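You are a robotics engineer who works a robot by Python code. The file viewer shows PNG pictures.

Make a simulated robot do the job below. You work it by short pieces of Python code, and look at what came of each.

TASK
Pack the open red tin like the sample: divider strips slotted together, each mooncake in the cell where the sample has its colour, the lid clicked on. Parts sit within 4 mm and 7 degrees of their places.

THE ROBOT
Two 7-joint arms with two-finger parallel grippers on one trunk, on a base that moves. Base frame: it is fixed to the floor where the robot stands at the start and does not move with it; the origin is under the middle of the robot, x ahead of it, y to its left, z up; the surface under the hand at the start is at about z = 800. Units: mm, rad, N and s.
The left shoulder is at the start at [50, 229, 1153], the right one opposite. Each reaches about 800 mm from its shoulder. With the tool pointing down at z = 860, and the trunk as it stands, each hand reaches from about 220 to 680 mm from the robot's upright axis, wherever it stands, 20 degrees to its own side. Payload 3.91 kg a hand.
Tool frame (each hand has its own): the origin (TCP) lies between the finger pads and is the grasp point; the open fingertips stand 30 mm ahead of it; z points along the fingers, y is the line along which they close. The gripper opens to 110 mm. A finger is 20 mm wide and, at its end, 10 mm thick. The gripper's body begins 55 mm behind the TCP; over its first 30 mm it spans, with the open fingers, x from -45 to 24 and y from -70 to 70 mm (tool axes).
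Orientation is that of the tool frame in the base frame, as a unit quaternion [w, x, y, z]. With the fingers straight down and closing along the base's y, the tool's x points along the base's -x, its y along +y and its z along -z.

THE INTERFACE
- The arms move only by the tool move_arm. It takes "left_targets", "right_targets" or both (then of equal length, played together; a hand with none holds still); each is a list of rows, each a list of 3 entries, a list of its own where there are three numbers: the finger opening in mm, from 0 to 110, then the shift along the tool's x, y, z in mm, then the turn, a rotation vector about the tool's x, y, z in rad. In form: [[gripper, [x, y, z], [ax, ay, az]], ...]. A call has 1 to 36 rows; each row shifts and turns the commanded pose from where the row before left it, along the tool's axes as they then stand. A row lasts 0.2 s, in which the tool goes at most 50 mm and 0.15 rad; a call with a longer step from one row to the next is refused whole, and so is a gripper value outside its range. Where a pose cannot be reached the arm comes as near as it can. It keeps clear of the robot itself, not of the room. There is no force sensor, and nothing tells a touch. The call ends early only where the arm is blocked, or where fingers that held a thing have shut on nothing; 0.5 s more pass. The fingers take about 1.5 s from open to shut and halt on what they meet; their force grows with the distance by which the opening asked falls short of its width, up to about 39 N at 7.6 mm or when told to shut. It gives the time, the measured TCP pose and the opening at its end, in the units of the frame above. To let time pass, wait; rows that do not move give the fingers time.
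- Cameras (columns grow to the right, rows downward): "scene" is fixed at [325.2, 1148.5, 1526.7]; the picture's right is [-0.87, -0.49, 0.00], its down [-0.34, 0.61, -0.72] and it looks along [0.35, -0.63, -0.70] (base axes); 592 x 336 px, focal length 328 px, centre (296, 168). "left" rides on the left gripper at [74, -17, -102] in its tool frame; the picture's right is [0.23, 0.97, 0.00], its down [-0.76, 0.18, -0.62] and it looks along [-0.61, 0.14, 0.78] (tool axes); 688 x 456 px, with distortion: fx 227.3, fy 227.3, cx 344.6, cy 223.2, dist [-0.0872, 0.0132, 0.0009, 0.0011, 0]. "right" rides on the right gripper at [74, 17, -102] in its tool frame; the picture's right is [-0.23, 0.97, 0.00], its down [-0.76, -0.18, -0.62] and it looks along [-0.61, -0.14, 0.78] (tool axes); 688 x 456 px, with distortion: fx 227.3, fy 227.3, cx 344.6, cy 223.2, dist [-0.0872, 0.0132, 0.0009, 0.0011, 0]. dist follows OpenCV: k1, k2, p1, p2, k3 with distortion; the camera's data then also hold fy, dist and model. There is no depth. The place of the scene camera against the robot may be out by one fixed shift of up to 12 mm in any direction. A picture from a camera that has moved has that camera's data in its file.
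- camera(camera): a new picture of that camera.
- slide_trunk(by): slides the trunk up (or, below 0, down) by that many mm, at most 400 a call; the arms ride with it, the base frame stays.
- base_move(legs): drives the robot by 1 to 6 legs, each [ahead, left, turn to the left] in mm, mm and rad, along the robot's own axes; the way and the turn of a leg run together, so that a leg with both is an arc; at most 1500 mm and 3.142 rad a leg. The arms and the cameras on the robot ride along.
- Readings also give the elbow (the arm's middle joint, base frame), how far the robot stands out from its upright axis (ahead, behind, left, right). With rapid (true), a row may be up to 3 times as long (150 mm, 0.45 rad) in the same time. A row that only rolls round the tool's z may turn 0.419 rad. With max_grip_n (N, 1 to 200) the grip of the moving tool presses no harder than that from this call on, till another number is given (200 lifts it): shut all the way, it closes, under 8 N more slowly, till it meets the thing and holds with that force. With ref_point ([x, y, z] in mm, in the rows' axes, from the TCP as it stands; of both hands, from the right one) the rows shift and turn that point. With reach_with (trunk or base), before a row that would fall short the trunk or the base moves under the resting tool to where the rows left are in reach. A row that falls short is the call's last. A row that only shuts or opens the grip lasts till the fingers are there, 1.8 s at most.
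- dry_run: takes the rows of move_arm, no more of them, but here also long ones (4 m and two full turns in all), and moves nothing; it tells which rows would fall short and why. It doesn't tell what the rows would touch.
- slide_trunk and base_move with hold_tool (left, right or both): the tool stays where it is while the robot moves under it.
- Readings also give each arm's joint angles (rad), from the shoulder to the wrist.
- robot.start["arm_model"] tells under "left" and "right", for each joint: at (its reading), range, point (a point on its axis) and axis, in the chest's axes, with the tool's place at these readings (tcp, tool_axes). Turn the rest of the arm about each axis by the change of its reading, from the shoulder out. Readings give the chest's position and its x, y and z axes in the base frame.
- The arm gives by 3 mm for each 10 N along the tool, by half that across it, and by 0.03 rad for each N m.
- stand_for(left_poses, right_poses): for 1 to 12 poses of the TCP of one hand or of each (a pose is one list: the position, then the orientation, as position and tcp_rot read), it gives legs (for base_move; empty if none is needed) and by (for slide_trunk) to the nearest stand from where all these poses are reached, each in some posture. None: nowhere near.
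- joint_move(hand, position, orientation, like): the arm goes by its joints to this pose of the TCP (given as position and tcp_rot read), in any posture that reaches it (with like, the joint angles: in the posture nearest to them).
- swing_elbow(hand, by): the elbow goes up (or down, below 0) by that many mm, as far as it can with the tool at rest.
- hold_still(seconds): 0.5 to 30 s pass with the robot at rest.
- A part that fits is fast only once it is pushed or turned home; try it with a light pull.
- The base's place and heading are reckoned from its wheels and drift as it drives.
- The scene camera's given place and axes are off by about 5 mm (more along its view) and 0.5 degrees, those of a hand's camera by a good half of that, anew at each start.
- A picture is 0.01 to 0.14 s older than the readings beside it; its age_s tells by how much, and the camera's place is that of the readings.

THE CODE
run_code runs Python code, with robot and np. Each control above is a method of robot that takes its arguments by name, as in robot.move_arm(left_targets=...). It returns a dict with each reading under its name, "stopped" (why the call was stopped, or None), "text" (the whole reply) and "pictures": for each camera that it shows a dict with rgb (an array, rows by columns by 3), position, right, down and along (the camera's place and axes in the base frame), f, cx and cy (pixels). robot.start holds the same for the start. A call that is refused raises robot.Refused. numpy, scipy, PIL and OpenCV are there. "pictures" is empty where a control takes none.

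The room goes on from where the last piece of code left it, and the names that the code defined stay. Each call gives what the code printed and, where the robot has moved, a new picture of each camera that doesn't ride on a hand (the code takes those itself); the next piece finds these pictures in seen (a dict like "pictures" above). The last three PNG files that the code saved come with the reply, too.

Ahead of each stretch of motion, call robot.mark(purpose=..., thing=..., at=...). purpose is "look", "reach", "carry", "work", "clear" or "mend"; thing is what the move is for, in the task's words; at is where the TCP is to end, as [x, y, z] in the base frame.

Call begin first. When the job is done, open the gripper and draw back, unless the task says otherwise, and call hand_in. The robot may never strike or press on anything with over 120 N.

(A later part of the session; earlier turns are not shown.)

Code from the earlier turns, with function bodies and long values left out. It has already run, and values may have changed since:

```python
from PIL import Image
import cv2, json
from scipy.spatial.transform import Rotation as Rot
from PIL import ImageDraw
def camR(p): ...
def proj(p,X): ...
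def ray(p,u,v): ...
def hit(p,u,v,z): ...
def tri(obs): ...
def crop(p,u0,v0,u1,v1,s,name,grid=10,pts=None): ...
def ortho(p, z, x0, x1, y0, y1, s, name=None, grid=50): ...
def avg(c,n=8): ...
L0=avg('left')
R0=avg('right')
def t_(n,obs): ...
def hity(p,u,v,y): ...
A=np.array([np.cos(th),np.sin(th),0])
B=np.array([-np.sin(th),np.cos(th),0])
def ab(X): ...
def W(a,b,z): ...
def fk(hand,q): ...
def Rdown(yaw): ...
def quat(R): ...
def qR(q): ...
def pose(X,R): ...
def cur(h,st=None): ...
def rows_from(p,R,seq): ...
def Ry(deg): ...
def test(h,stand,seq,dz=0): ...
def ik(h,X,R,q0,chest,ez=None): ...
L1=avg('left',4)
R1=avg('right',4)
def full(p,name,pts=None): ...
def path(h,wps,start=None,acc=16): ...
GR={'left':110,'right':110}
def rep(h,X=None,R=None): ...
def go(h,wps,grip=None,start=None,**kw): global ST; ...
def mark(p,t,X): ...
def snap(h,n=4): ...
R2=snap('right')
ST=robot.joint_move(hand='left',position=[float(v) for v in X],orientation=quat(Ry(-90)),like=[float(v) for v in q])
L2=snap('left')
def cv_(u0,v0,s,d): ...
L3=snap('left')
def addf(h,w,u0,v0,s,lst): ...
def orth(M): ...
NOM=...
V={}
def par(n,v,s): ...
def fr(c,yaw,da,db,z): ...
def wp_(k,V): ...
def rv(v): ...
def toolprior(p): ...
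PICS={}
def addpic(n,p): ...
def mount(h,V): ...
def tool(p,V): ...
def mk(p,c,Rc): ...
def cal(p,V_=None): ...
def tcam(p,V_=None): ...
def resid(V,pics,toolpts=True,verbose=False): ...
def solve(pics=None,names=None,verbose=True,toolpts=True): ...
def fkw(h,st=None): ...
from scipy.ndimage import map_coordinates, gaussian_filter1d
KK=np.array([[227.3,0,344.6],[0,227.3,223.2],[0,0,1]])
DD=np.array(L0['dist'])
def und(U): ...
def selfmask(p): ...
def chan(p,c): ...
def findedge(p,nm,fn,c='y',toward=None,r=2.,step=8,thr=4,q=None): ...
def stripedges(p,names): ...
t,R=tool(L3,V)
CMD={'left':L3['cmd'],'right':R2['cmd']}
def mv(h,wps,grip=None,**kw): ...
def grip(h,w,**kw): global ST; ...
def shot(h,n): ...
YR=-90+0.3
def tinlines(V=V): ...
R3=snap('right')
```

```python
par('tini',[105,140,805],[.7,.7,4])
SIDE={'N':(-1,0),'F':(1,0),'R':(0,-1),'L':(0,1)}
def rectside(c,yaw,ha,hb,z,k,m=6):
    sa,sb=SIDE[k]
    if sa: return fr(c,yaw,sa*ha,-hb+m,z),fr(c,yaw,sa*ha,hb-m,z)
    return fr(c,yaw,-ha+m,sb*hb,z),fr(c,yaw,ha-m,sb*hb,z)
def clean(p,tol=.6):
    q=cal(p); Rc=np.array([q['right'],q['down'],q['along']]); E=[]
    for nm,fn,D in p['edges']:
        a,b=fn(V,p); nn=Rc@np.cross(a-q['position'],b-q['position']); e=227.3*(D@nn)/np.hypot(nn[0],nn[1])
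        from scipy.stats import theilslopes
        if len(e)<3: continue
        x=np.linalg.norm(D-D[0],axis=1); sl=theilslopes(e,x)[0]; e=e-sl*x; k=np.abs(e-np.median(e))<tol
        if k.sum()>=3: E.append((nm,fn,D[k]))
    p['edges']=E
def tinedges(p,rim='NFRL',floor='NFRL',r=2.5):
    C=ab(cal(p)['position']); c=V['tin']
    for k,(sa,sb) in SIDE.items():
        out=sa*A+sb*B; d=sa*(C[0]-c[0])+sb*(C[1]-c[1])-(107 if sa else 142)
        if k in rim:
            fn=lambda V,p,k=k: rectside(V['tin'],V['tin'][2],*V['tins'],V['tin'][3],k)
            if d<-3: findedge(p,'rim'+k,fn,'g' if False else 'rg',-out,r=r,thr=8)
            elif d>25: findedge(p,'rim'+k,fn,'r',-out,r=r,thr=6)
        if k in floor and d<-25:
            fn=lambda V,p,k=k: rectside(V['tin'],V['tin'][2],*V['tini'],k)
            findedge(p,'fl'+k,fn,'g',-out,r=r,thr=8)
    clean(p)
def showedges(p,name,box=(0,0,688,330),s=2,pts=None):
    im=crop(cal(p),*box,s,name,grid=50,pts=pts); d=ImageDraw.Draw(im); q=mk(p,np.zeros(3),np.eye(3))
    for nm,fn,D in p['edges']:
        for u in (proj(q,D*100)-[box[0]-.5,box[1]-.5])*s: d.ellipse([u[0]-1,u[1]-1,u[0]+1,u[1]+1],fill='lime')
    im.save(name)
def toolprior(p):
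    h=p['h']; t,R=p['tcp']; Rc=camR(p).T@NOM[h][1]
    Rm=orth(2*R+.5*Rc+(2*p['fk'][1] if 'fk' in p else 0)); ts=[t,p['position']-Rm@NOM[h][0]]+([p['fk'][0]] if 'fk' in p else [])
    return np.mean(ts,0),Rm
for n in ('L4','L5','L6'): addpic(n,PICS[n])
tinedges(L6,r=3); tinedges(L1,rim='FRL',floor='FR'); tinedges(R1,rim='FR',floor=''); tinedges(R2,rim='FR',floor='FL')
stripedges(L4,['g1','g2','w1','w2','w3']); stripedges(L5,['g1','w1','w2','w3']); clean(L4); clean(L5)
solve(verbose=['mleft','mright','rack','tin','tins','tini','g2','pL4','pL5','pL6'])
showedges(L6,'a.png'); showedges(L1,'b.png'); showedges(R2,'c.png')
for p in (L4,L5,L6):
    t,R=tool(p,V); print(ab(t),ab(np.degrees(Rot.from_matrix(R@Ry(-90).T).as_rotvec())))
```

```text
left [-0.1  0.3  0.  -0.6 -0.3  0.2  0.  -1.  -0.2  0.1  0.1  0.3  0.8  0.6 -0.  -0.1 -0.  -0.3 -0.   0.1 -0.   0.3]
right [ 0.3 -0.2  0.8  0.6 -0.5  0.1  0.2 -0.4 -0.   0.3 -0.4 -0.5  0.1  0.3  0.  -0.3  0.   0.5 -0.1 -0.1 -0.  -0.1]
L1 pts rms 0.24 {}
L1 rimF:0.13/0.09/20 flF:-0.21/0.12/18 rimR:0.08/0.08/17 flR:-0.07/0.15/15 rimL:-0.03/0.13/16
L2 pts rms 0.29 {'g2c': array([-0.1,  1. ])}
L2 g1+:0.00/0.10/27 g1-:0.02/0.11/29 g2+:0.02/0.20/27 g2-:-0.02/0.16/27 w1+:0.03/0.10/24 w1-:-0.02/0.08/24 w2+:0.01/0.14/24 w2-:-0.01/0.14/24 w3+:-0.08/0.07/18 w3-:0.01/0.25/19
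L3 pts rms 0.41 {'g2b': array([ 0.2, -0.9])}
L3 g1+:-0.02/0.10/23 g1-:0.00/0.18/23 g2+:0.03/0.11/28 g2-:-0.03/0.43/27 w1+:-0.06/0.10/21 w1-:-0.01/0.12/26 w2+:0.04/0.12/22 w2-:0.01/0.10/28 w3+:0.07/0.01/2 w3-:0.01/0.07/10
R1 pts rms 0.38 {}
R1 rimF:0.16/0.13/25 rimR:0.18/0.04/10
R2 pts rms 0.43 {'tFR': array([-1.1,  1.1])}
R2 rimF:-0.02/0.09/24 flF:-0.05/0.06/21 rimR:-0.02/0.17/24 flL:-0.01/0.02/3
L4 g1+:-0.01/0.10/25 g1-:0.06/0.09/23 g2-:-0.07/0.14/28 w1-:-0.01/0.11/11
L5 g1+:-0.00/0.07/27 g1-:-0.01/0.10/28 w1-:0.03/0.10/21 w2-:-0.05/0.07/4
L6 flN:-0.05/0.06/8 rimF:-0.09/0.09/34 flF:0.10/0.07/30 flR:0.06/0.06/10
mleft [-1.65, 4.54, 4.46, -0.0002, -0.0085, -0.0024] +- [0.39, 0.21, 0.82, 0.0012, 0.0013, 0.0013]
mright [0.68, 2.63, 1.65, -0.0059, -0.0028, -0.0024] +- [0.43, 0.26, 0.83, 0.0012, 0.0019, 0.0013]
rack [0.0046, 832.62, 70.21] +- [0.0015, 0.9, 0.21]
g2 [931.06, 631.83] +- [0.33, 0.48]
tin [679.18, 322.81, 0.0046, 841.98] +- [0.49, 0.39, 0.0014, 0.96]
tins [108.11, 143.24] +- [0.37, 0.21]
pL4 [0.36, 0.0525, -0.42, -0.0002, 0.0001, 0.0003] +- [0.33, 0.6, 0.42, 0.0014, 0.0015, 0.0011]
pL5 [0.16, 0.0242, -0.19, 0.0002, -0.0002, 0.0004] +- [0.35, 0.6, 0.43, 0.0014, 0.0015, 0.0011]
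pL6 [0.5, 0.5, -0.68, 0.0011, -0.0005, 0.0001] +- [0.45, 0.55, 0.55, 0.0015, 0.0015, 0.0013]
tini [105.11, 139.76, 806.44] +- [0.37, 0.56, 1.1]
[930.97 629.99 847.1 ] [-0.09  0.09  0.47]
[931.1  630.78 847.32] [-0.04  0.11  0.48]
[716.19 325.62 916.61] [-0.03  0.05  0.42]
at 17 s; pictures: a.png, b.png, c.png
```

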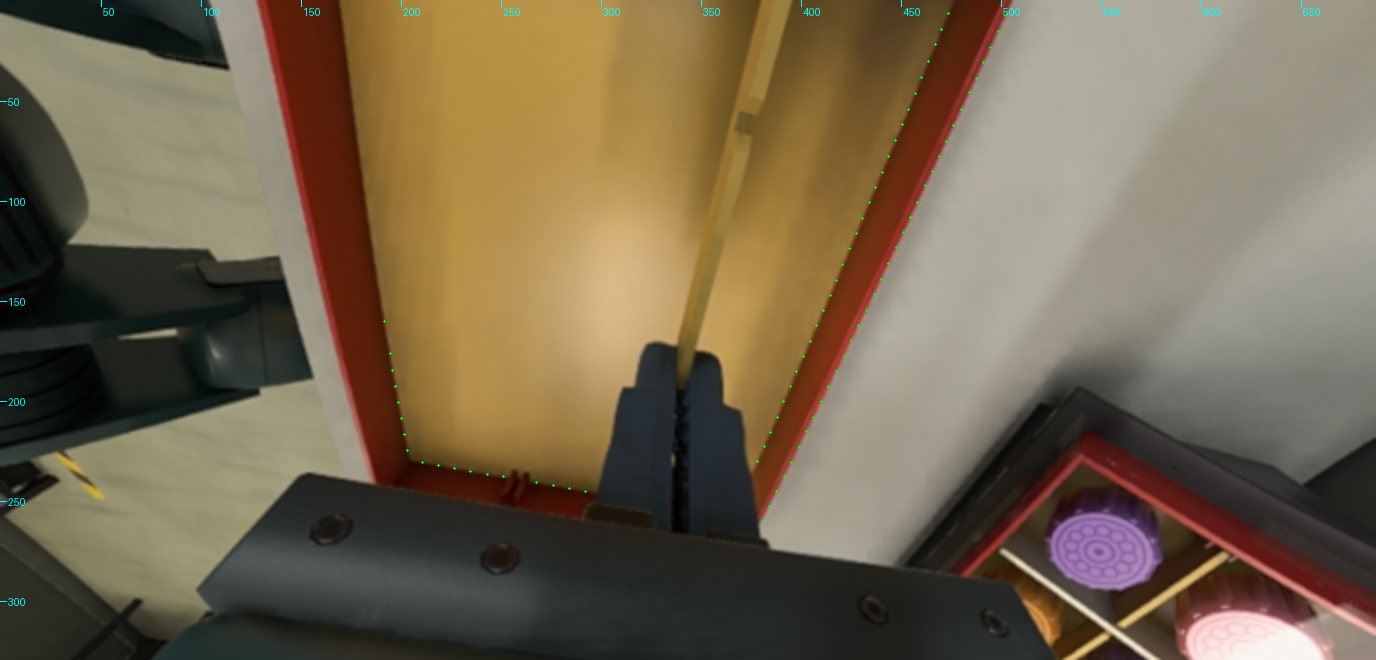

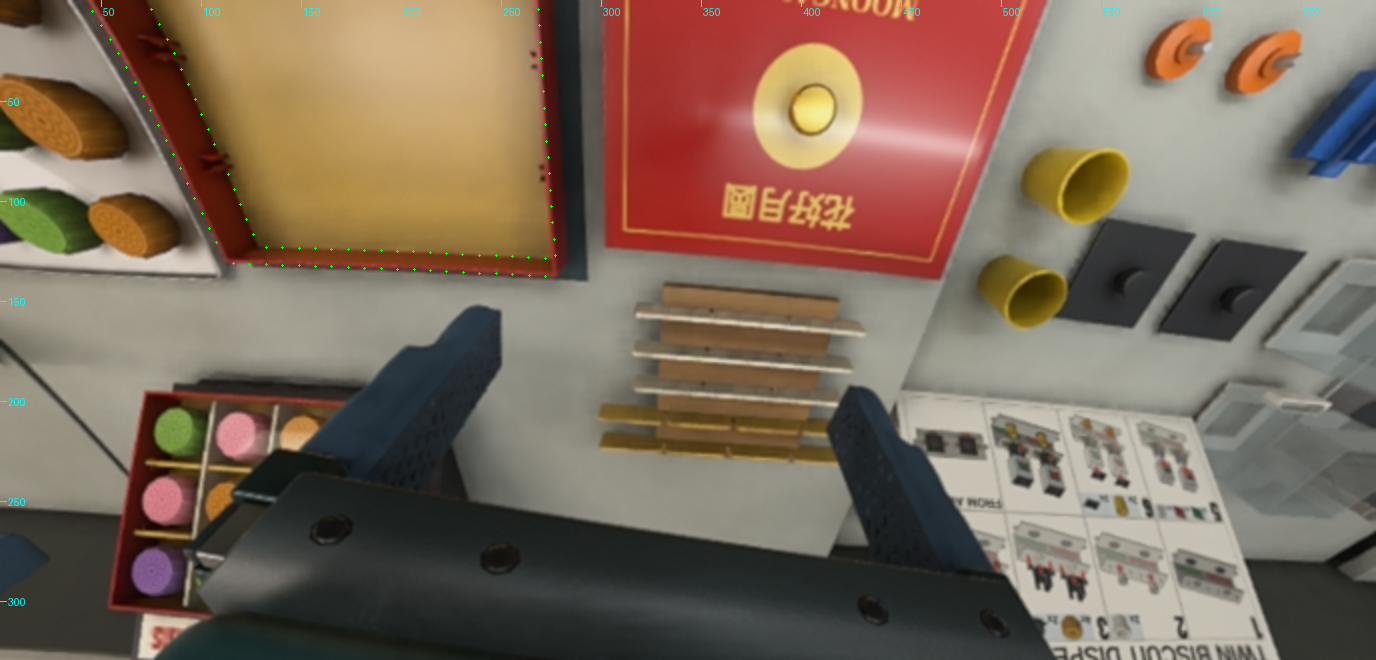

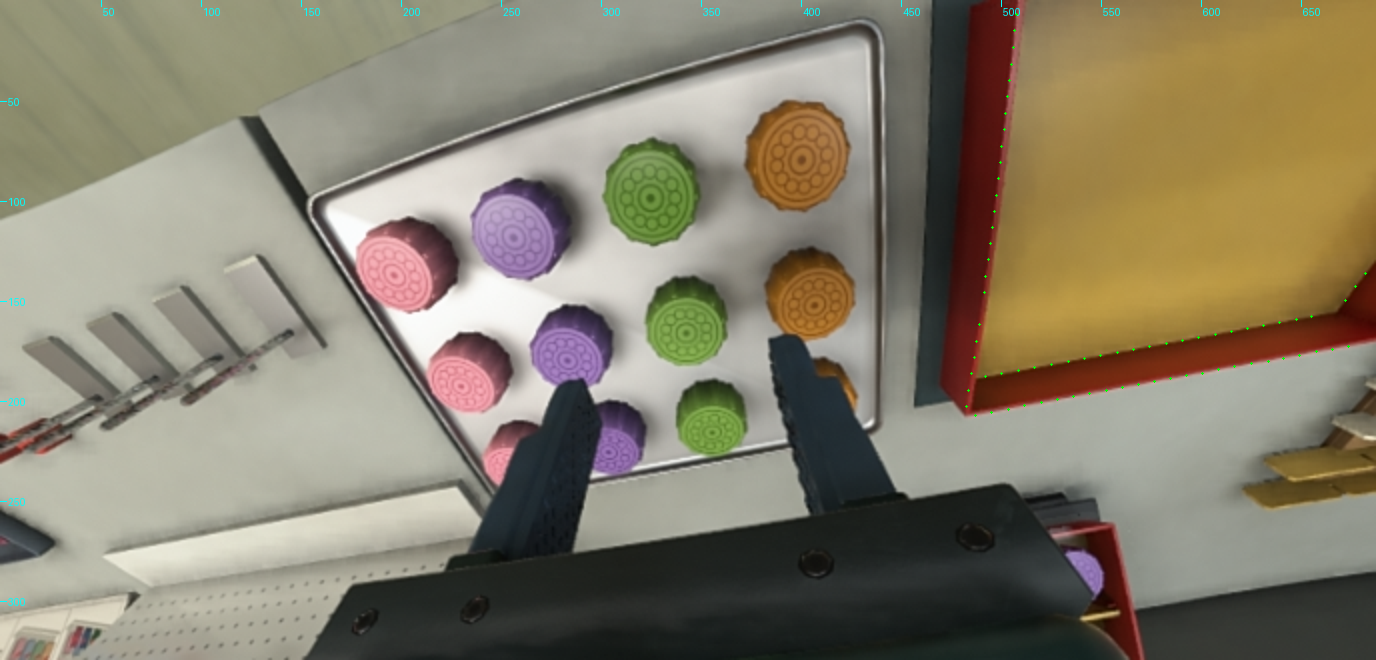

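```python
R2['pts'].pop('tFR',None)
L5['pts']=cv_(130,0,4,dict(g1a=(1312,347),g1b=(1076,848)))
for it in range(2):
    tinedges(L6,r=3); stripedges(L4,['g1','g2','w1','w2','w3']); stripedges(L5,['g1','w1','w2','w3']); clean(L4); clean(L5)
    solve(verbose=it and ['mleft','mright','rack','tin','tins','tini','g2','pL4','pL5','pL6'])
def tp(p,y=-90):
    t,R=tool(p,V); print(p['name'],ab(t),ab(np.degrees(Rot.from_matrix(R@Ry(y).T).as_rotvec())),'cmd',ab(p['cmd'][0]),'fk',ab(p['fk'][0]))
for p in (L4,L5,L6): tp(p)
zt=tool(L5,V)[0][2]-V['rack'][1]; print('top in tool',zt)
for x,y in [(1048,3),(993,195),(980,247),(967,298),(850,740)]: print(hit(tcam(L5),130+x/4-.5,y/4-.5,zt))
R3['fk']=fkw('right'); R3['cmd']=CMD['right']; addpic('R3',R3)
def track(p0,p1,keys,w=9):
    g0=cv2.cvtColor(p0['rgb'],cv2.COLOR_RGB2GRAY); g1=cv2.cvtColor(p1['rgb'],cv2.COLOR_RGB2GRAY)
    U=np.array([p0['pts'][k] for k in keys],np.float32); U1,s,e=cv2.calcOpticalFlowPyrLK(g0,g1,U,None,winSize=(2*w+1,2*w+1),maxLevel=2)
    p1['pts'].update({k:tuple(map(float,u)) for k,u in zip(keys,U1)})
track(R2,R3,list(R2['pts'])); solve(['R3'],['pR3'],False,False); tinedges(R3,rim='FR',floor='FL'); solve(['R3'],['pR3'],True,False)
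def heldlines(p,x0,L,zt,H=30,slots=(-70,0,70)):
    t,R=tool(p,V); T=lambda x,y,z:t+R@np.array([x+x0,y,z])
    return [[T(-L,-1.5,zt),T(L,-1.5,zt),T(L,-1.5,zt+H),T(-L,-1.5,zt+H),T(-L,-1.5,zt)]]+[T(s,0,zt) for s in slots]
def guides():
    c=V['tin']; return [[fr(c,c[2],sa*35,sb*138,z) for z in (806,830)] for sa in (1,-1) for sb in (1,-1)]
crop(cal(R3),470,110,688,220,6,'a.png',pts=heldlines(L6,1,138,zt))
crop(cal(L6),180,200,320,270,9,'b.png',pts=guides())
crop(cal(L1),50,0,290,110,6,'c.png',pts=guides())
```

```text
left [-0.1  0.3  0.  -0.6 -0.3  0.2 -0.  -1.  -0.3  0.1  0.1  0.3  0.8  0.6 -0.  -0.1 -0.  -0.3 -0.   0.1  0.   0.3]
right [ 0.3 -0.2  0.8  0.6 -0.5  0.1  0.2 -0.4 -0.   0.3 -0.4 -0.5  0.1  0.3  0.  -0.3  0.1  0.5 -0.1 -0.1 -0.  -0.1]
L1 pts rms 0.24 {}
L1 rimF:0.14/0.09/20 flF:-0.20/0.12/18 rimR:0.09/0.08/17 flR:-0.10/0.16/15 rimL:-0.02/0.13/16
L2 pts rms 0.31 {'g2c': array([-0.1,  1.1])}
L2 g1+:0.02/0.10/27 g1-:0.04/0.11/29 g2+:-0.00/0.20/27 g2-:-0.03/0.16/27 w1+:0.05/0.10/24 w1-:-0.00/0.08/24 w2+:-0.02/0.14/24 w2-:-0.04/0.14/24 w3+:-0.06/0.07/18 w3-:0.02/0.25/19
L3 pts rms 0.38 {}
L3 g1+:-0.01/0.10/23 g1-:0.01/0.17/23 g2+:0.00/0.11/28 g2-:-0.06/0.43/27 w1+:-0.01/0.10/21 w1-:0.03/0.11/26 w2+:0.02/0.11/22 w2-:-0.01/0.10/28 w3+:0.07/0.00/2 w3-:0.02/0.06/10
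R1 pts rms 0.38 {}
R1 rimF:0.15/0.13/25 rimR:0.16/0.04/10
R2 pts rms 0.27 {}
R2 rimF:-0.05/0.09/24 flF:-0.11/0.06/21 rimR:-0.07/0.14/24 flL:-0.02/0.03/3
L4 g1+:0.02/0.06/24 g1-:0.01/0.07/23 g2+:-0.01/0.13/27 g2-:0.00/0.14/28 w1+:-0.04/0.11/27 w1-:-0.00/0.13/28 w2+:0.04/0.08/28 w2-:-0.05/0.08/27 w3+:0.01/0.08/27 w3-:0.01/0.06/27
L5 pts rms 0.33 {}
L5 g1+:-0.02/0.08/28 g1-:-0.02/0.11/27 w1+:-0.01/0.13/28 w1-:0.01/0.13/28 w2+:0.06/0.09/28 w2-:-0.01/0.07/27 w3+:-0.02/0.07/27 w3-:-0.00/0.05/27
L6 rimN:0.02/0.12/28 flN:-0.09/0.06/27 rimF:-0.06/0.09/34 flF:0.08/0.06/30 flR:0.06/0.07/10
mleft [-1.56, 4.55, 4.51, -0.0002, -0.0091, -0.0025] +- [0.37, 0.2, 0.82, 0.0011, 0.001, 0.0013]
mright [0.79, 2.58, 1.71, -0.0061, -0.0036, -0.0027] +- [0.42, 0.26, 0.83, 0.0012, 0.0018, 0.0013]
rack [0.0049, 832.85, 70.26] +- [0.0014, 0.88, 0.2]
g2 [931.04, 631.84] +- [0.32, 0.45]
tin [679.28, 322.78, 0.0049, 842.05] +- [0.48, 0.39, 0.0014, 0.95]
tins [108.09, 143.27] +- [0.36, 0.21]
pL4 [0.4, 0.0577, -0.51, -0.0003, 0.0, 0.0002] +- [0.31, 0.6, 0.32, 0.0012, 0.0011, 0.00096]
pL5 [0.28, -0.0593, -0.42, -0.0004, -0.0002, 0.0] +- [0.31, 0.37, 0.32, 0.0012, 0.0012, 0.00098]
pL6 [0.53, 0.51, -0.52, 0.0016, -0.0006, 0.0003] +- [0.45, 0.55, 0.51, 0.0014, 0.0015, 0.0012]
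tini [105.04, 139.69, 806.67] +- [0.37, 0.53, 1.1]
L4 [931.01 629.99 847.01] [-0.1   0.09  0.46] cmd [931.4 631.2 848. ] fk [929.8  630.05 847.19]
L5 [931.2  630.68 847.09] [-0.07  0.11  0.45] cmd [931.4 631.2 848. ] fk [929.97 631.28 847.39]
L6 [716.22 325.63 916.78] [-0.    0.04  0.43] cmd [715.4 323.9 915. ] fk [714.18 325.22 917.1 ]
top in tool 14.24097119559633
[91.85  0.32 14.24]
[75.78  0.04 14.24]
[71.03  0.14 14.24]
[66.16  0.21 14.24]
[10.88  0.21 14.24]
R3 pts rms 0.31 {}
R3 rimF:-0.15/0.13/23 flF:0.18/0.71/6 rimR:-0.10/0.11/24
pR3 [0.74, 0.0602, -1.08, 0.0009, -0.0007, -0.0003] +- [0.28, 0.25, 0.27, 0.0011, 0.0013, 0.00091]
at 17 s; pictures: a.png, b.png, c.png
```

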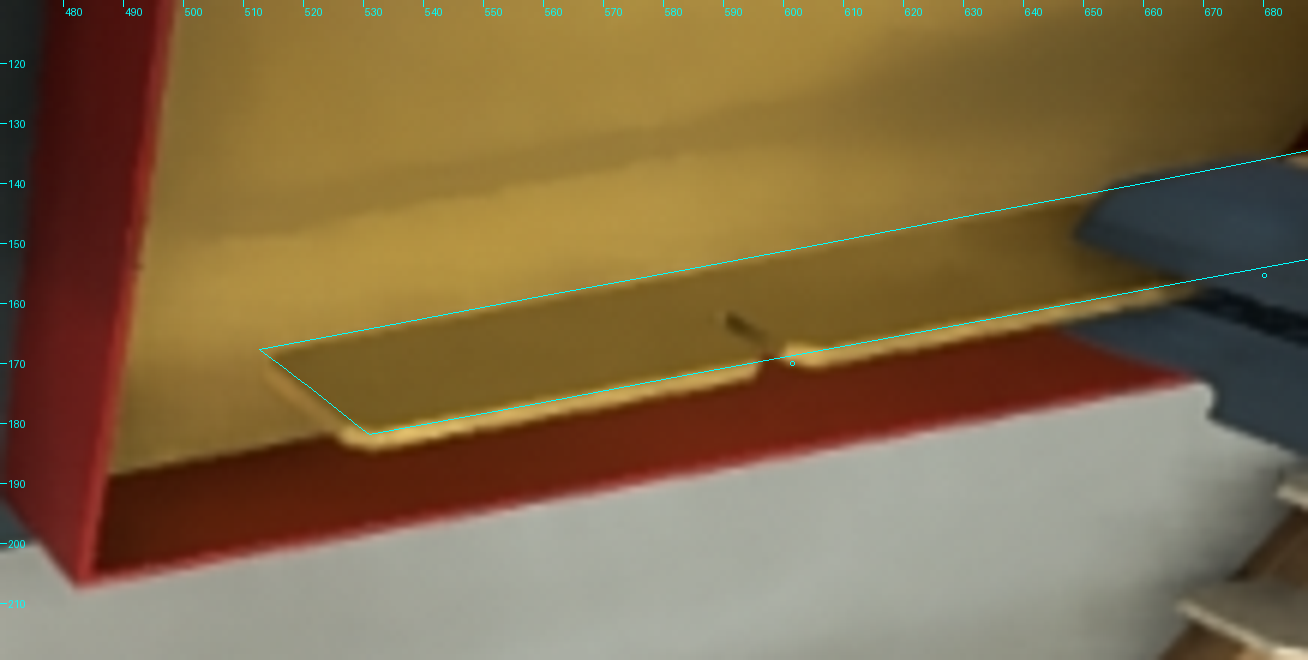

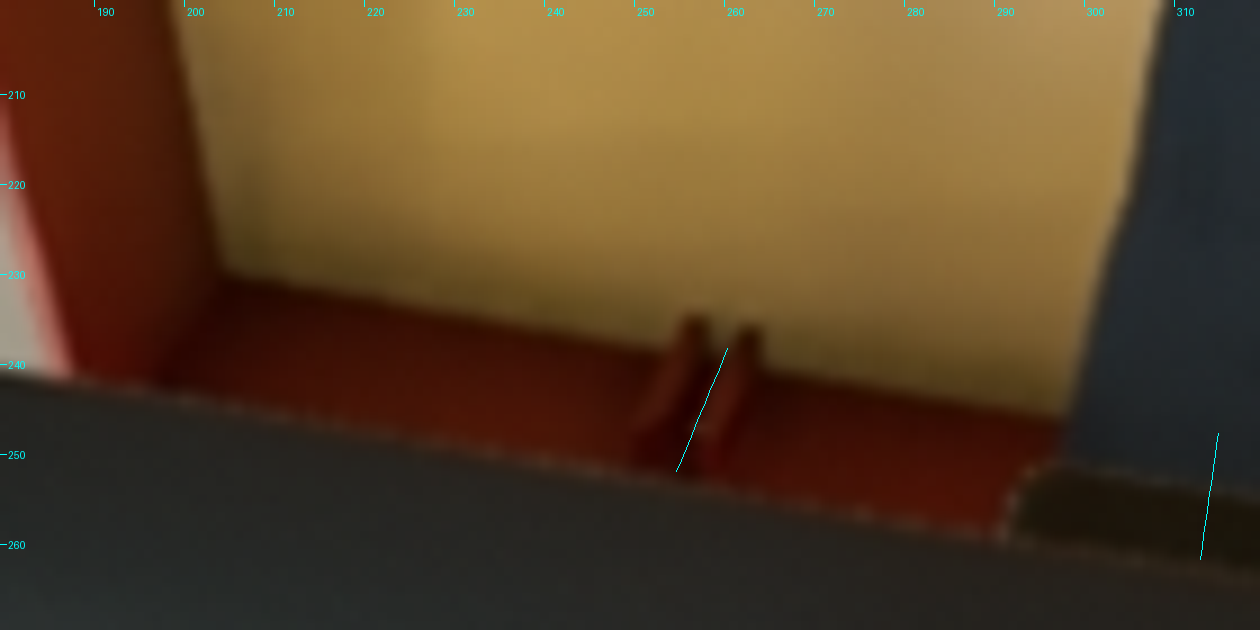

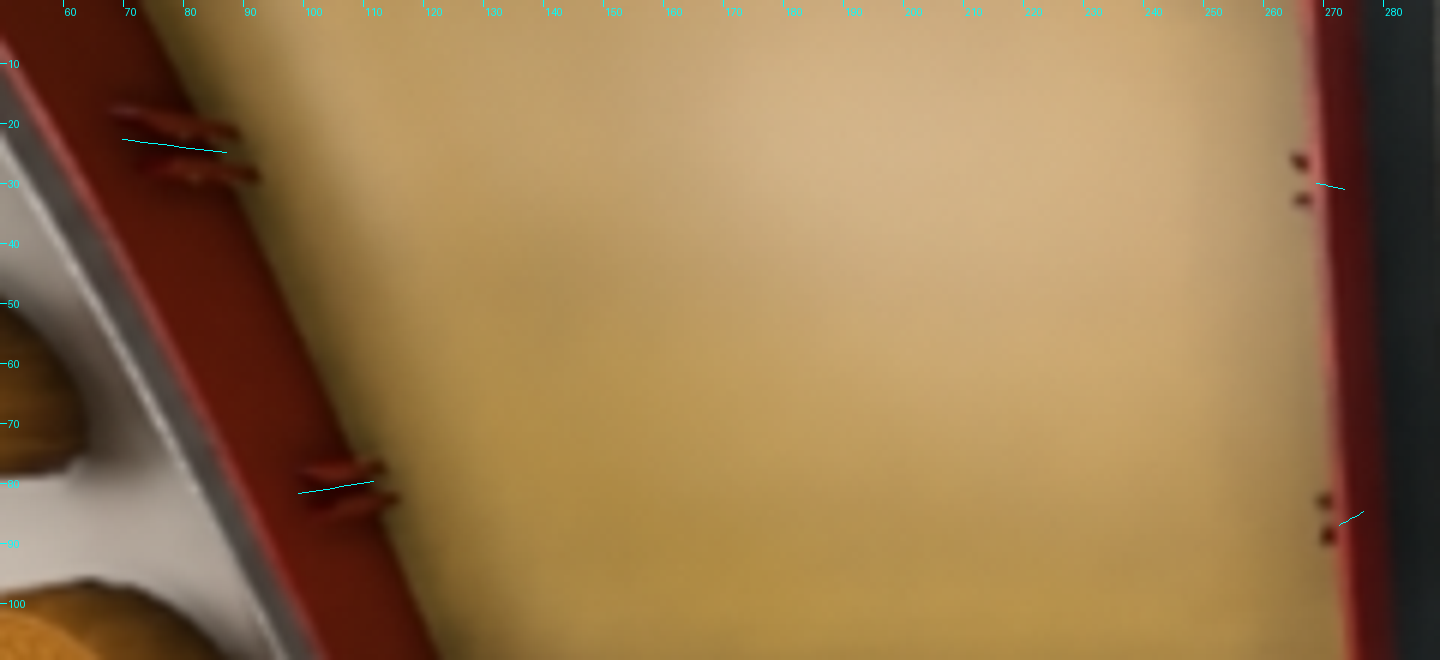

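```python
wp0=wp_
def wp_(k,V):
    if k[0]=='h':   # held strip point: h:<left pic>:<grasp pic>:<strip>:<pt>
        _,pn,gn,s,pt=k.split(':'); t,R=tool(PICS[pn],V); t0,R0_=tool(PICS[gn],V)
        x=R0_.T@(wp0(s+pt,V)-t0); x[1]=0; return t+R@x
    return wp0(k,V)
L5['pts'].update(cv_(130,0,4,{'h:L5:L5:g2:a':(980,247)}))
R3['pts'].update(cv_(470,110,6,{'h:L6:L5:g2:e':(341,437),'h:L6:L5:g2:c':(780,367)}))
R3['edges']=[e for e in R3['edges'] if e[0]!='flF']
par('rack',[0,828,70],[.03,5,.15])
solve(verbose=['mleft','mright','rack','tin','tins','tini','g2','len','pL5','pL6','pR3'])
tp(L5);tp(L6); print([ab(wp_('h:L6:L5:g2:'+k,V)) for k in 'ebl'])
```

```text
left [-0.1  0.3  0.  -0.7 -0.2  0.2  0.  -1.  -0.1  0.1  0.1  0.3  0.8  0.6 -0.  -0.2 -0.  -0.3 -0.   0.1  0.   0.3]
right [ 0.3 -0.2  0.8  0.6 -0.6  0.1  0.1 -0.4 -0.1  0.3 -0.5 -0.4  0.1  0.3  0.  -0.3  0.1  0.6 -0.1 -0.1 -0.1 -0.1]
L1 pts rms 0.23 {}
L1 rimF:0.16/0.10/20 flF:-0.23/0.12/18 rimR:0.08/0.08/17 flR:-0.11/0.15/15 rimL:0.00/0.14/16
L2 pts rms 0.29 {'g2c': array([-0.1,  0.9])}
L2 g1+:0.02/0.11/27 g1-:0.04/0.11/29 g2+:0.00/0.20/27 g2-:-0.03/0.15/27 w1+:0.05/0.10/24 w1-:-0.00/0.08/24 w2+:-0.02/0.14/24 w2-:-0.03/0.14/24 w3+:-0.06/0.07/18 w3-:0.02/0.25/19
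L3 pts rms 0.45 {'g2a': array([-0.7,  0.9])}
L3 g1+:-0.02/0.10/23 g1-:0.00/0.17/23 g2+:0.00/0.11/28 g2-:-0.06/0.43/27 w1+:-0.01/0.10/21 w1-:0.04/0.11/26 w2+:0.02/0.11/22 w2-:-0.01/0.10/28 w3+:0.07/0.00/2 w3-:0.02/0.06/10
R1 pts rms 0.44 {'g1e': array([-1. ,  0.4]), 'c12': array([-0.9,  0.4]), 'c31': array([-0.9,  1.1])}
R1 rimF:0.20/0.13/25 rimR:0.25/0.04/10
R2 pts rms 0.16 {}
R2 rimF:-0.02/0.08/24 flF:-0.11/0.05/21 rimR:-0.01/0.13/24 flL:-0.03/0.03/3
L4 g1+:0.02/0.06/24 g1-:0.00/0.07/23 g2+:-0.00/0.13/27 g2-:0.00/0.14/28 w1+:-0.04/0.11/27 w1-:-0.00/0.13/28 w2+:0.04/0.08/28 w2-:-0.05/0.08/27 w3+:0.01/0.08/27 w3-:0.01/0.06/27
L5 pts rms 0.39 {}
L5 g1+:-0.01/0.08/28 g1-:-0.01/0.10/27 w1+:-0.01/0.13/28 w1-:0.01/0.13/28 w2+:0.06/0.08/28 w2-:-0.02/0.07/27 w3+:-0.03/0.05/27 w3-:-0.01/0.07/27
L6 rimN:0.06/0.09/28 flN:-0.10/0.05/27 rimF:-0.08/0.07/34 flF:0.05/0.07/30 flR:0.06/0.06/10
R3 pts rms 0.44 {'h:L6:L5:g2:e': array([1.7, 0.9])}
R3 rimF:-0.07/0.13/23 rimR:-0.11/0.11/24
mleft [-1.66, 4.51, 4.68, -0.0002, -0.0092, -0.0027] +- [0.35, 0.18, 0.82, 0.0011, 0.001, 0.0012]
mright [0.72, 2.64, 1.88, -0.0059, -0.0039, -0.0024] +- [0.39, 0.25, 0.83, 0.0012, 0.0017, 0.0012]
rack [0.0051, 832.68, 70.1] +- [0.0013, 0.87, 0.12]
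g2 [931.02, 631.75] +- [0.31, 0.43]
len [138.57, 103.08] +- [0.45, 0.3]
tin [679.58, 322.91, 0.0046, 842.38] +- [0.45, 0.35, 0.0013, 0.91]
tins [107.61, 143.16] +- [0.28, 0.2]
pL5 [0.25, 0.14, -0.37, -0.0008, -0.0004, 0.0] +- [0.3, 0.35, 0.32, 0.0012, 0.0012, 0.00097]
pL6 [0.83, -0.25, -0.83, 0.0024, -0.0006, -0.0002] +- [0.41, 0.43, 0.5, 0.0015, 0.0014, 0.0012]
tini [104.68, 139.71, 806.92] +- [0.33, 0.53, 1.0]
pR3 [0.41, 0.23, -0.48, 0.0007, -0.0007, -0.0002] +- [0.43, 0.43, 0.42, 0.0013, 0.0014, 0.0011]
L5 [931.19 630.89 847.13] [-0.1   0.11  0.46] cmd [931.4 631.2 848. ] fk [929.97 631.28 847.39]
L6 [716.4  324.83 916.46] [0.05 0.03 0.4 ] cmd [715.4 323.9 915. ] fk [714.18 325.22 917.1 ]
[array([717.36, 187.17, 901.67]), array([716.39, 325.73, 902.02]), array([715.41, 464.3 , 902.36])]
at 17 s; pictures: none, as the robot has not moved
```

```python
def rel(h,da,db,dz,dyaw=0): return CMD[h][0]+W(da,db,dz), Rot.from_euler('z',np.radians(dyaw)).as_matrix()@CMD[h][1]
mv('left',[(*rel('left',-1.8,-2.6,-25,-.14),0,14,0)])
def rshot(n,prev):
    p=shot('right',n); track(prev,p,[k for k in prev['pts'] if k[0]=='c']); solve([n],['p'+n],False,False); tinedges(p,rim='R',floor=''); solve([n],['p'+n],False,False); return p
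def lshot(n,floor='NFRL',rim='NFRL',y=-90):
    p=shot('left',n)
    for r in (4,2): tinedges(p,rim=rim,floor=floor,r=r); solve([n],['p'+n],r==2,False)
    tp(p,y); return p
lshot('L7'); rshot('R4',R3)
print([ab(wp_('h:L7:L5:g2:'+k,V)) for k in 'ebl'])
showedges(L7,'a.png',pts=guides())
crop(cal(R4),470,110,688,220,6,'b.png',pts=heldlines(L7,.9,138.6,14.4))
```

```text
left ab [711.75 320.71 889.9 ] w 1.9 q [ 1.32  0.59 -1.55  2.08  1.33 -1.56  0.06] stop None t 17.6 chest [303.6, 332.4, 1153.0]
   err [-1.85 -0.59 -0.1 ] rot(deg) [ 0.01  0.16 -0.18]
   fk-cmd [-2.09  0.5   1.39] [-0.01  0.09 -0.16]
L7 rimN:0.05/0.07/27 flN:-0.13/0.04/28 rimF:-0.05/0.09/35 flF:0.09/0.07/33
pL7 [1.26, 0.13, -0.38, 0.0007, -0.0008, -0.0003] +- [0.23, 0.6, 0.13, 0.0012, 0.0015, 0.00096]
L7 [713.18 321.19 890.8 ] [ 0.03  0.07 -0.03] cmd [713.6 321.3 890. ] fk [711.51 321.8  891.39]
[array([713.08, 183.52, 876.05]), array([713.17, 322.09, 876.36]), array([713.25, 460.66, 876.67])]
at 18 s; pictures: scene, a.png, b.png
```

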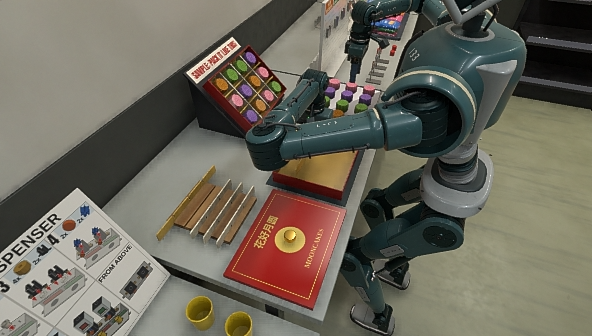

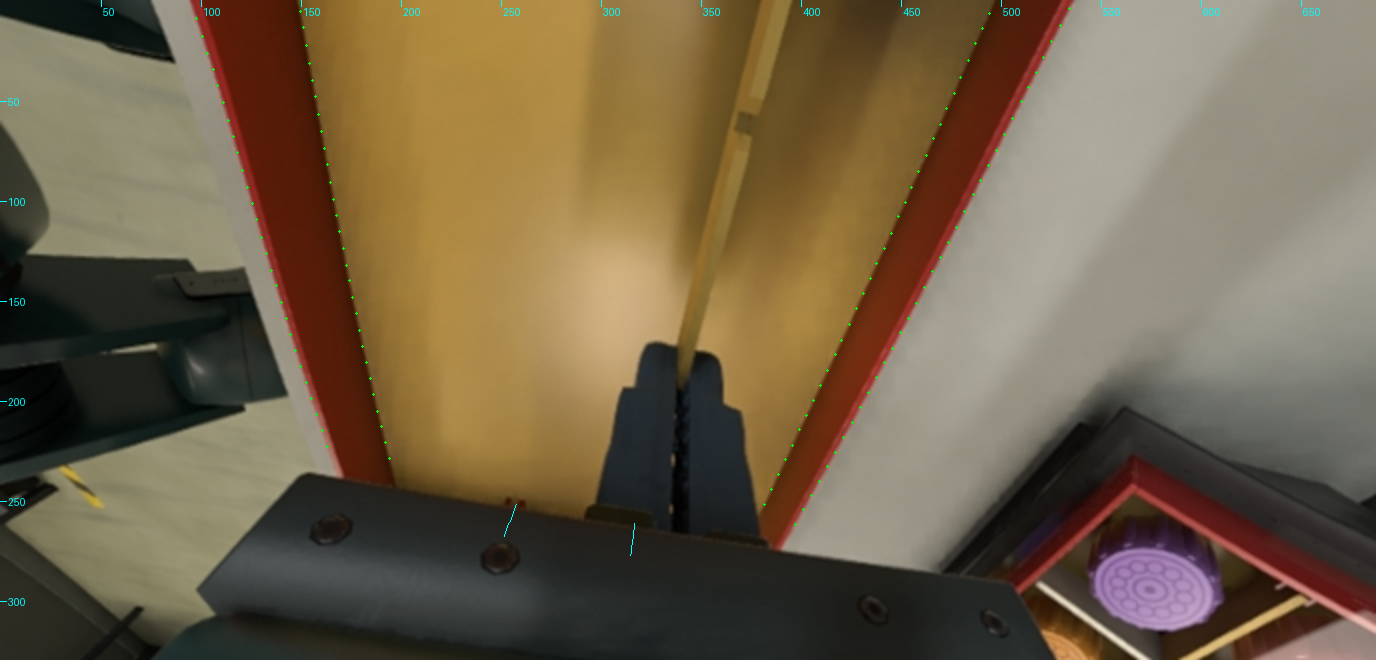

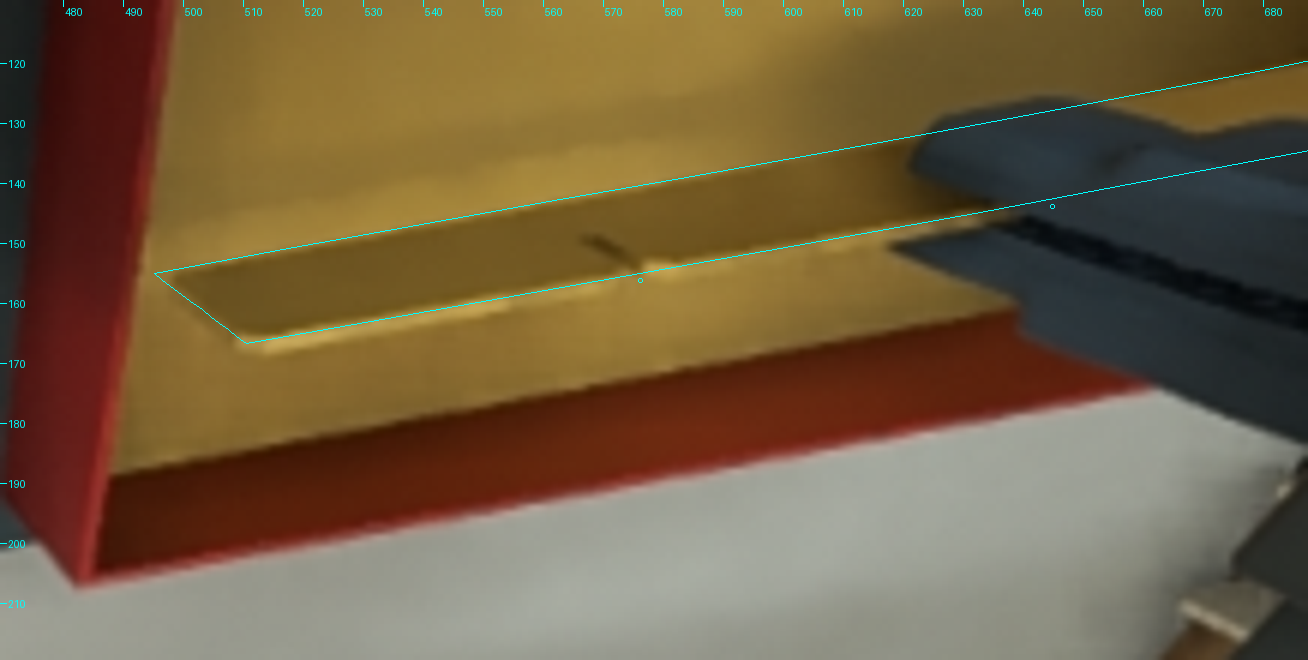

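```python
mv('left',[(W(714.7,322.0,887),Ry(-89.68),0,6,2),(W(714.7,322.0,875),Ry(-89.68),0,7,0)])
lshot('L8'); rshot('R5',R3)
print([ab(wp_('h:L8:L5:g2:'+k,V)) for k in 'ebl'])
showedges(L8,'a.png',pts=guides()+heldlines(L8,.9,138.6,14.4)[1:])
crop(cal(R5),470,110,688,220,6,'b.png',pts=heldlines(L8,.9,138.6,14.4))
```

```text
left ab [714.22 322.37 878.1 ] w 2.0 q [ 1.3   0.6  -1.57  2.07  1.3  -1.53  0.04] stop None t 18.6 chest [303.3, 332.7, 1153.0]
   err [-0.48  0.37  3.1 ] rot(deg) [-0.97  0.07 -0.27]
   fk-cmd [-1.01  0.44  2.51] [-0.7   0.17 -0.32]
L8 rimN:0.04/0.07/27 flN:-0.10/0.06/28 rimF:-0.04/0.12/35 flF:0.09/0.09/34
pL8 [1.09, 0.12, -0.27, 0.0008, -0.0007, -0.0009] +- [0.22, 0.6, 0.12, 0.0012, 0.0015, 0.00098]
L8 [715.8  321.69 877.98] [-0.79  0.06 -0.04] cmd [714.7 322.  875. ] fk [713.69 322.44 877.51]
[array([715.69, 183.81, 865.2 ]), array([715.78, 322.37, 863.53]), array([715.87, 460.93, 861.85])]
at 19 s; pictures: scene, a.png, b.png
```

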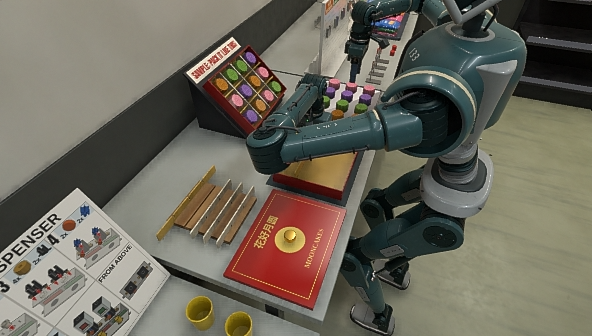

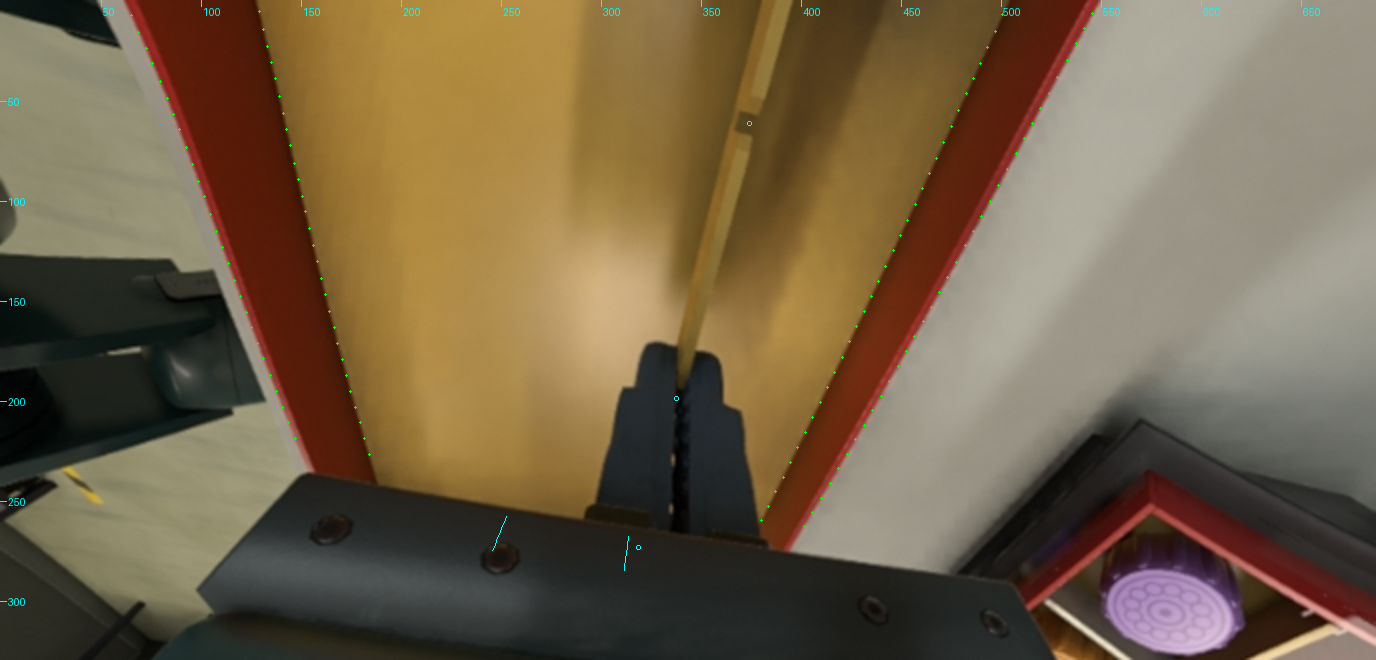

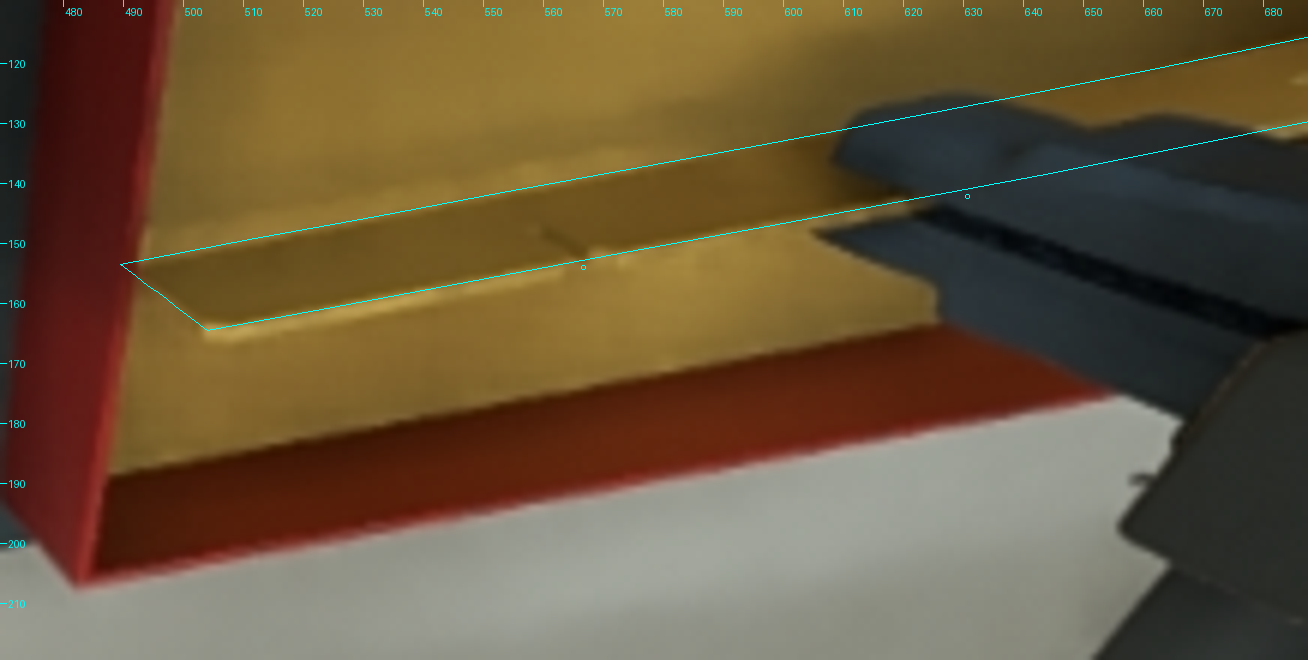

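```python
c=V['tin']
inner=[[fr(c,c[2],-105,-140,c[3]),fr(c,c[2],105,-140,c[3])]]
ims=[crop(cal(p),478,135,538,195,8,'a.png') for p in (R3,R4,R5)]
o=Image.new('RGB',(480*3,480)); [o.paste(im,(480*i,0)) for i,im in enumerate(ims)]; o.save('a.png')
crop(R0,630,70,688,145,14,'b.png')
print(ab(hit(cal(R5),470+203/6-.5,110+333/6-.5,865.2)))
S1=avg('scene'); crop(S1,260,110,370,205,10,'c.png')
```

```text
[714.66 183.16 865.2 ]
at 19 s; pictures: a.png, b.png, c.png
```

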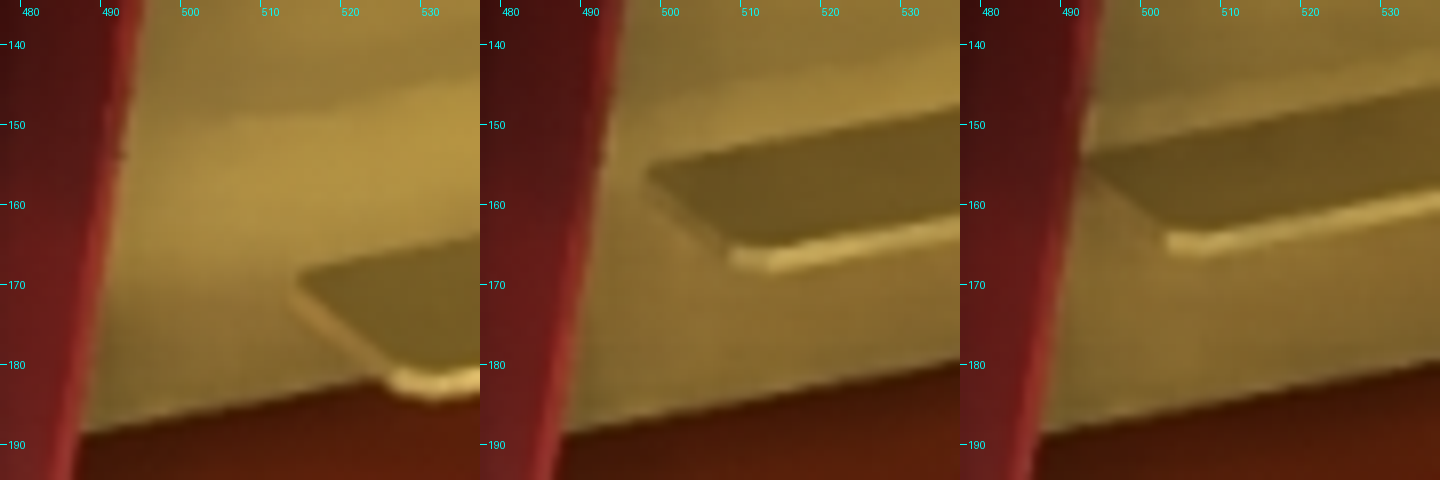

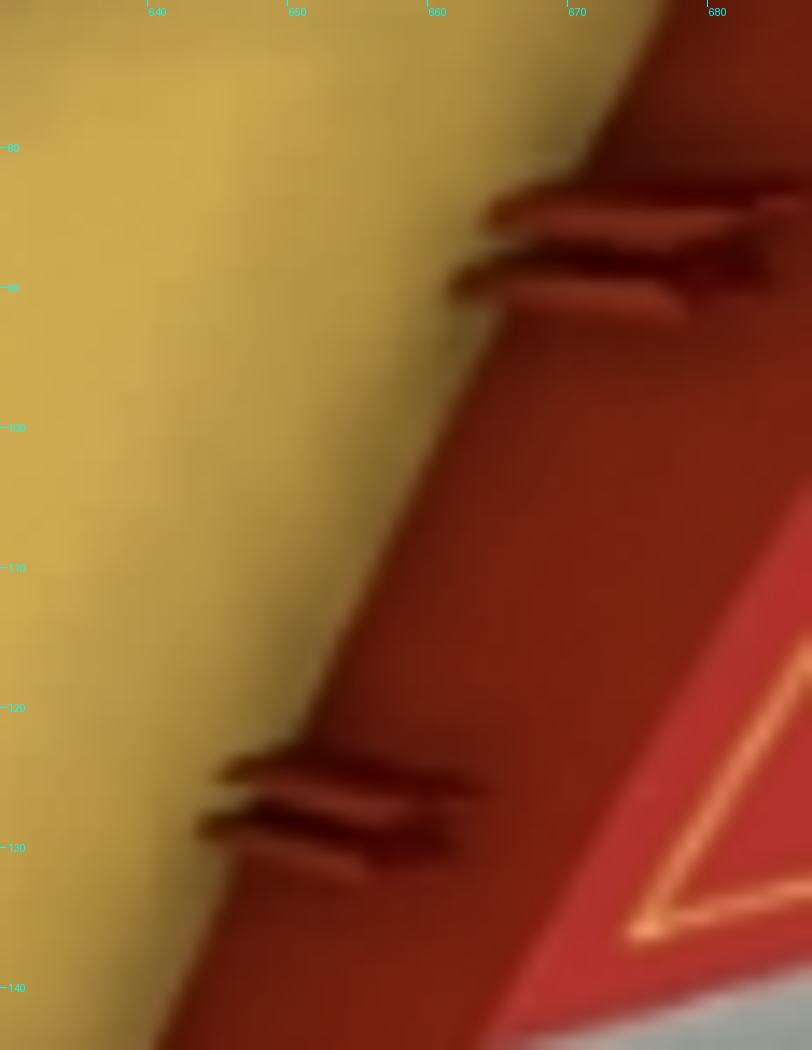

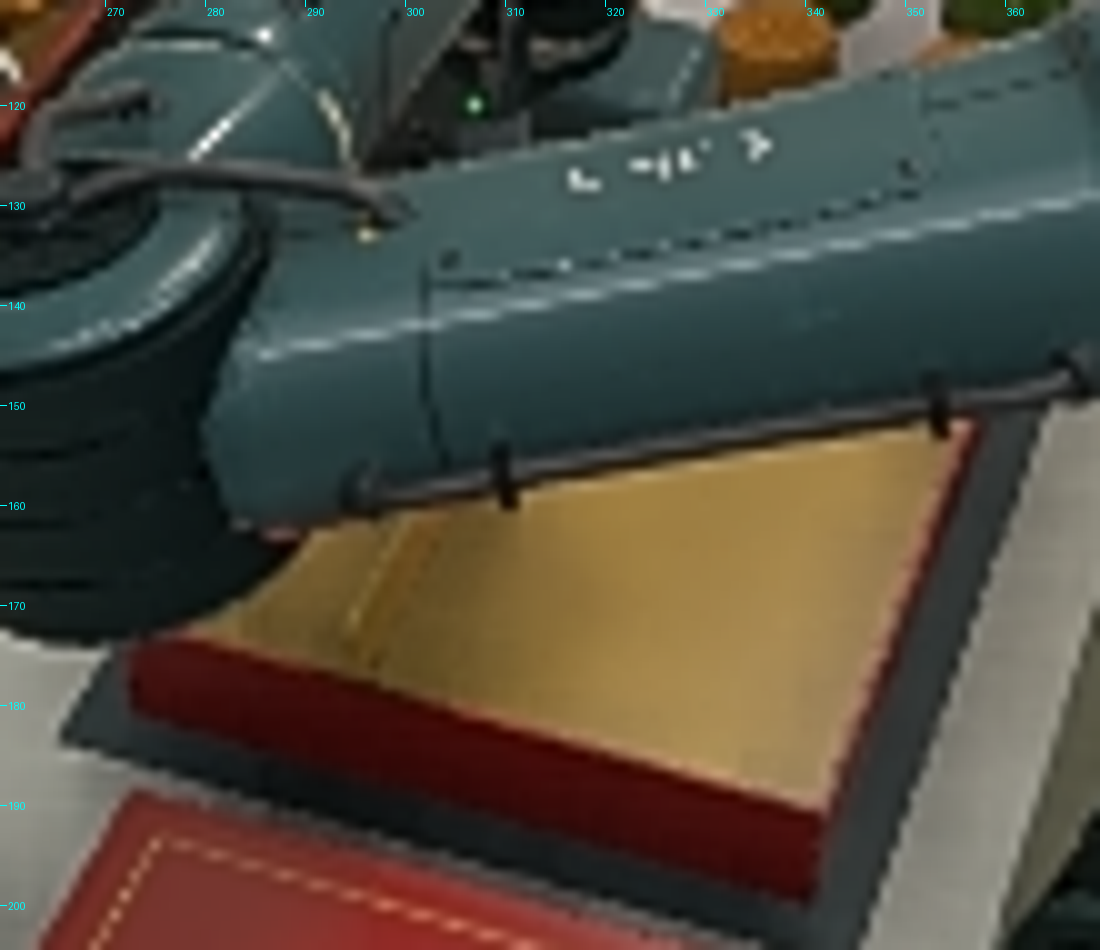

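```python
mv('left',[(W(714.4,323.2,874.5),Ry(-89.6),0,4,0)])
lshot('L9'); rshot('R6',R3)
print([ab(wp_('h:L9:L5:g2:'+k,V)) for k in 'ebl'])
crop(cal(R6),470,110,688,220,6,'b.png',pts=heldlines(L9,.9,138.6,14.4))
```

```text
left ab [713.77 322.74 874.9 ] w 1.9 q [ 1.3   0.59 -1.58  2.07  1.29 -1.54  0.06] stop None t 19.3 chest [303.7, 332.3, 1152.9]
   err [-0.63 -0.46  0.4 ] rot(deg) [-0.1  -0.24  0.06]
   fk-cmd [-0.94 -1.1   1.07] [-0.06 -0.2   0.01]
L9 rimN:0.04/0.06/27 flN:-0.09/0.06/27 rimF:-0.05/0.08/35 flF:0.08/0.07/34
pL9 [1.42, 0.14, -0.17, 0.0004, -0.0008, -0.0007] +- [0.22, 0.6, 0.12, 0.0011, 0.0015, 0.00097]
L9 [715.37 322.01 875.55] [-0.06 -0.26  0.39] cmd [714.4 323.2 874.5] fk [713.46 322.1  875.57]
[array([716.38, 184.31, 861.02]), array([715.43, 322.88, 861.1 ]), array([714.48, 461.45, 861.18])]
at 19 s; pictures: scene, b.png
```

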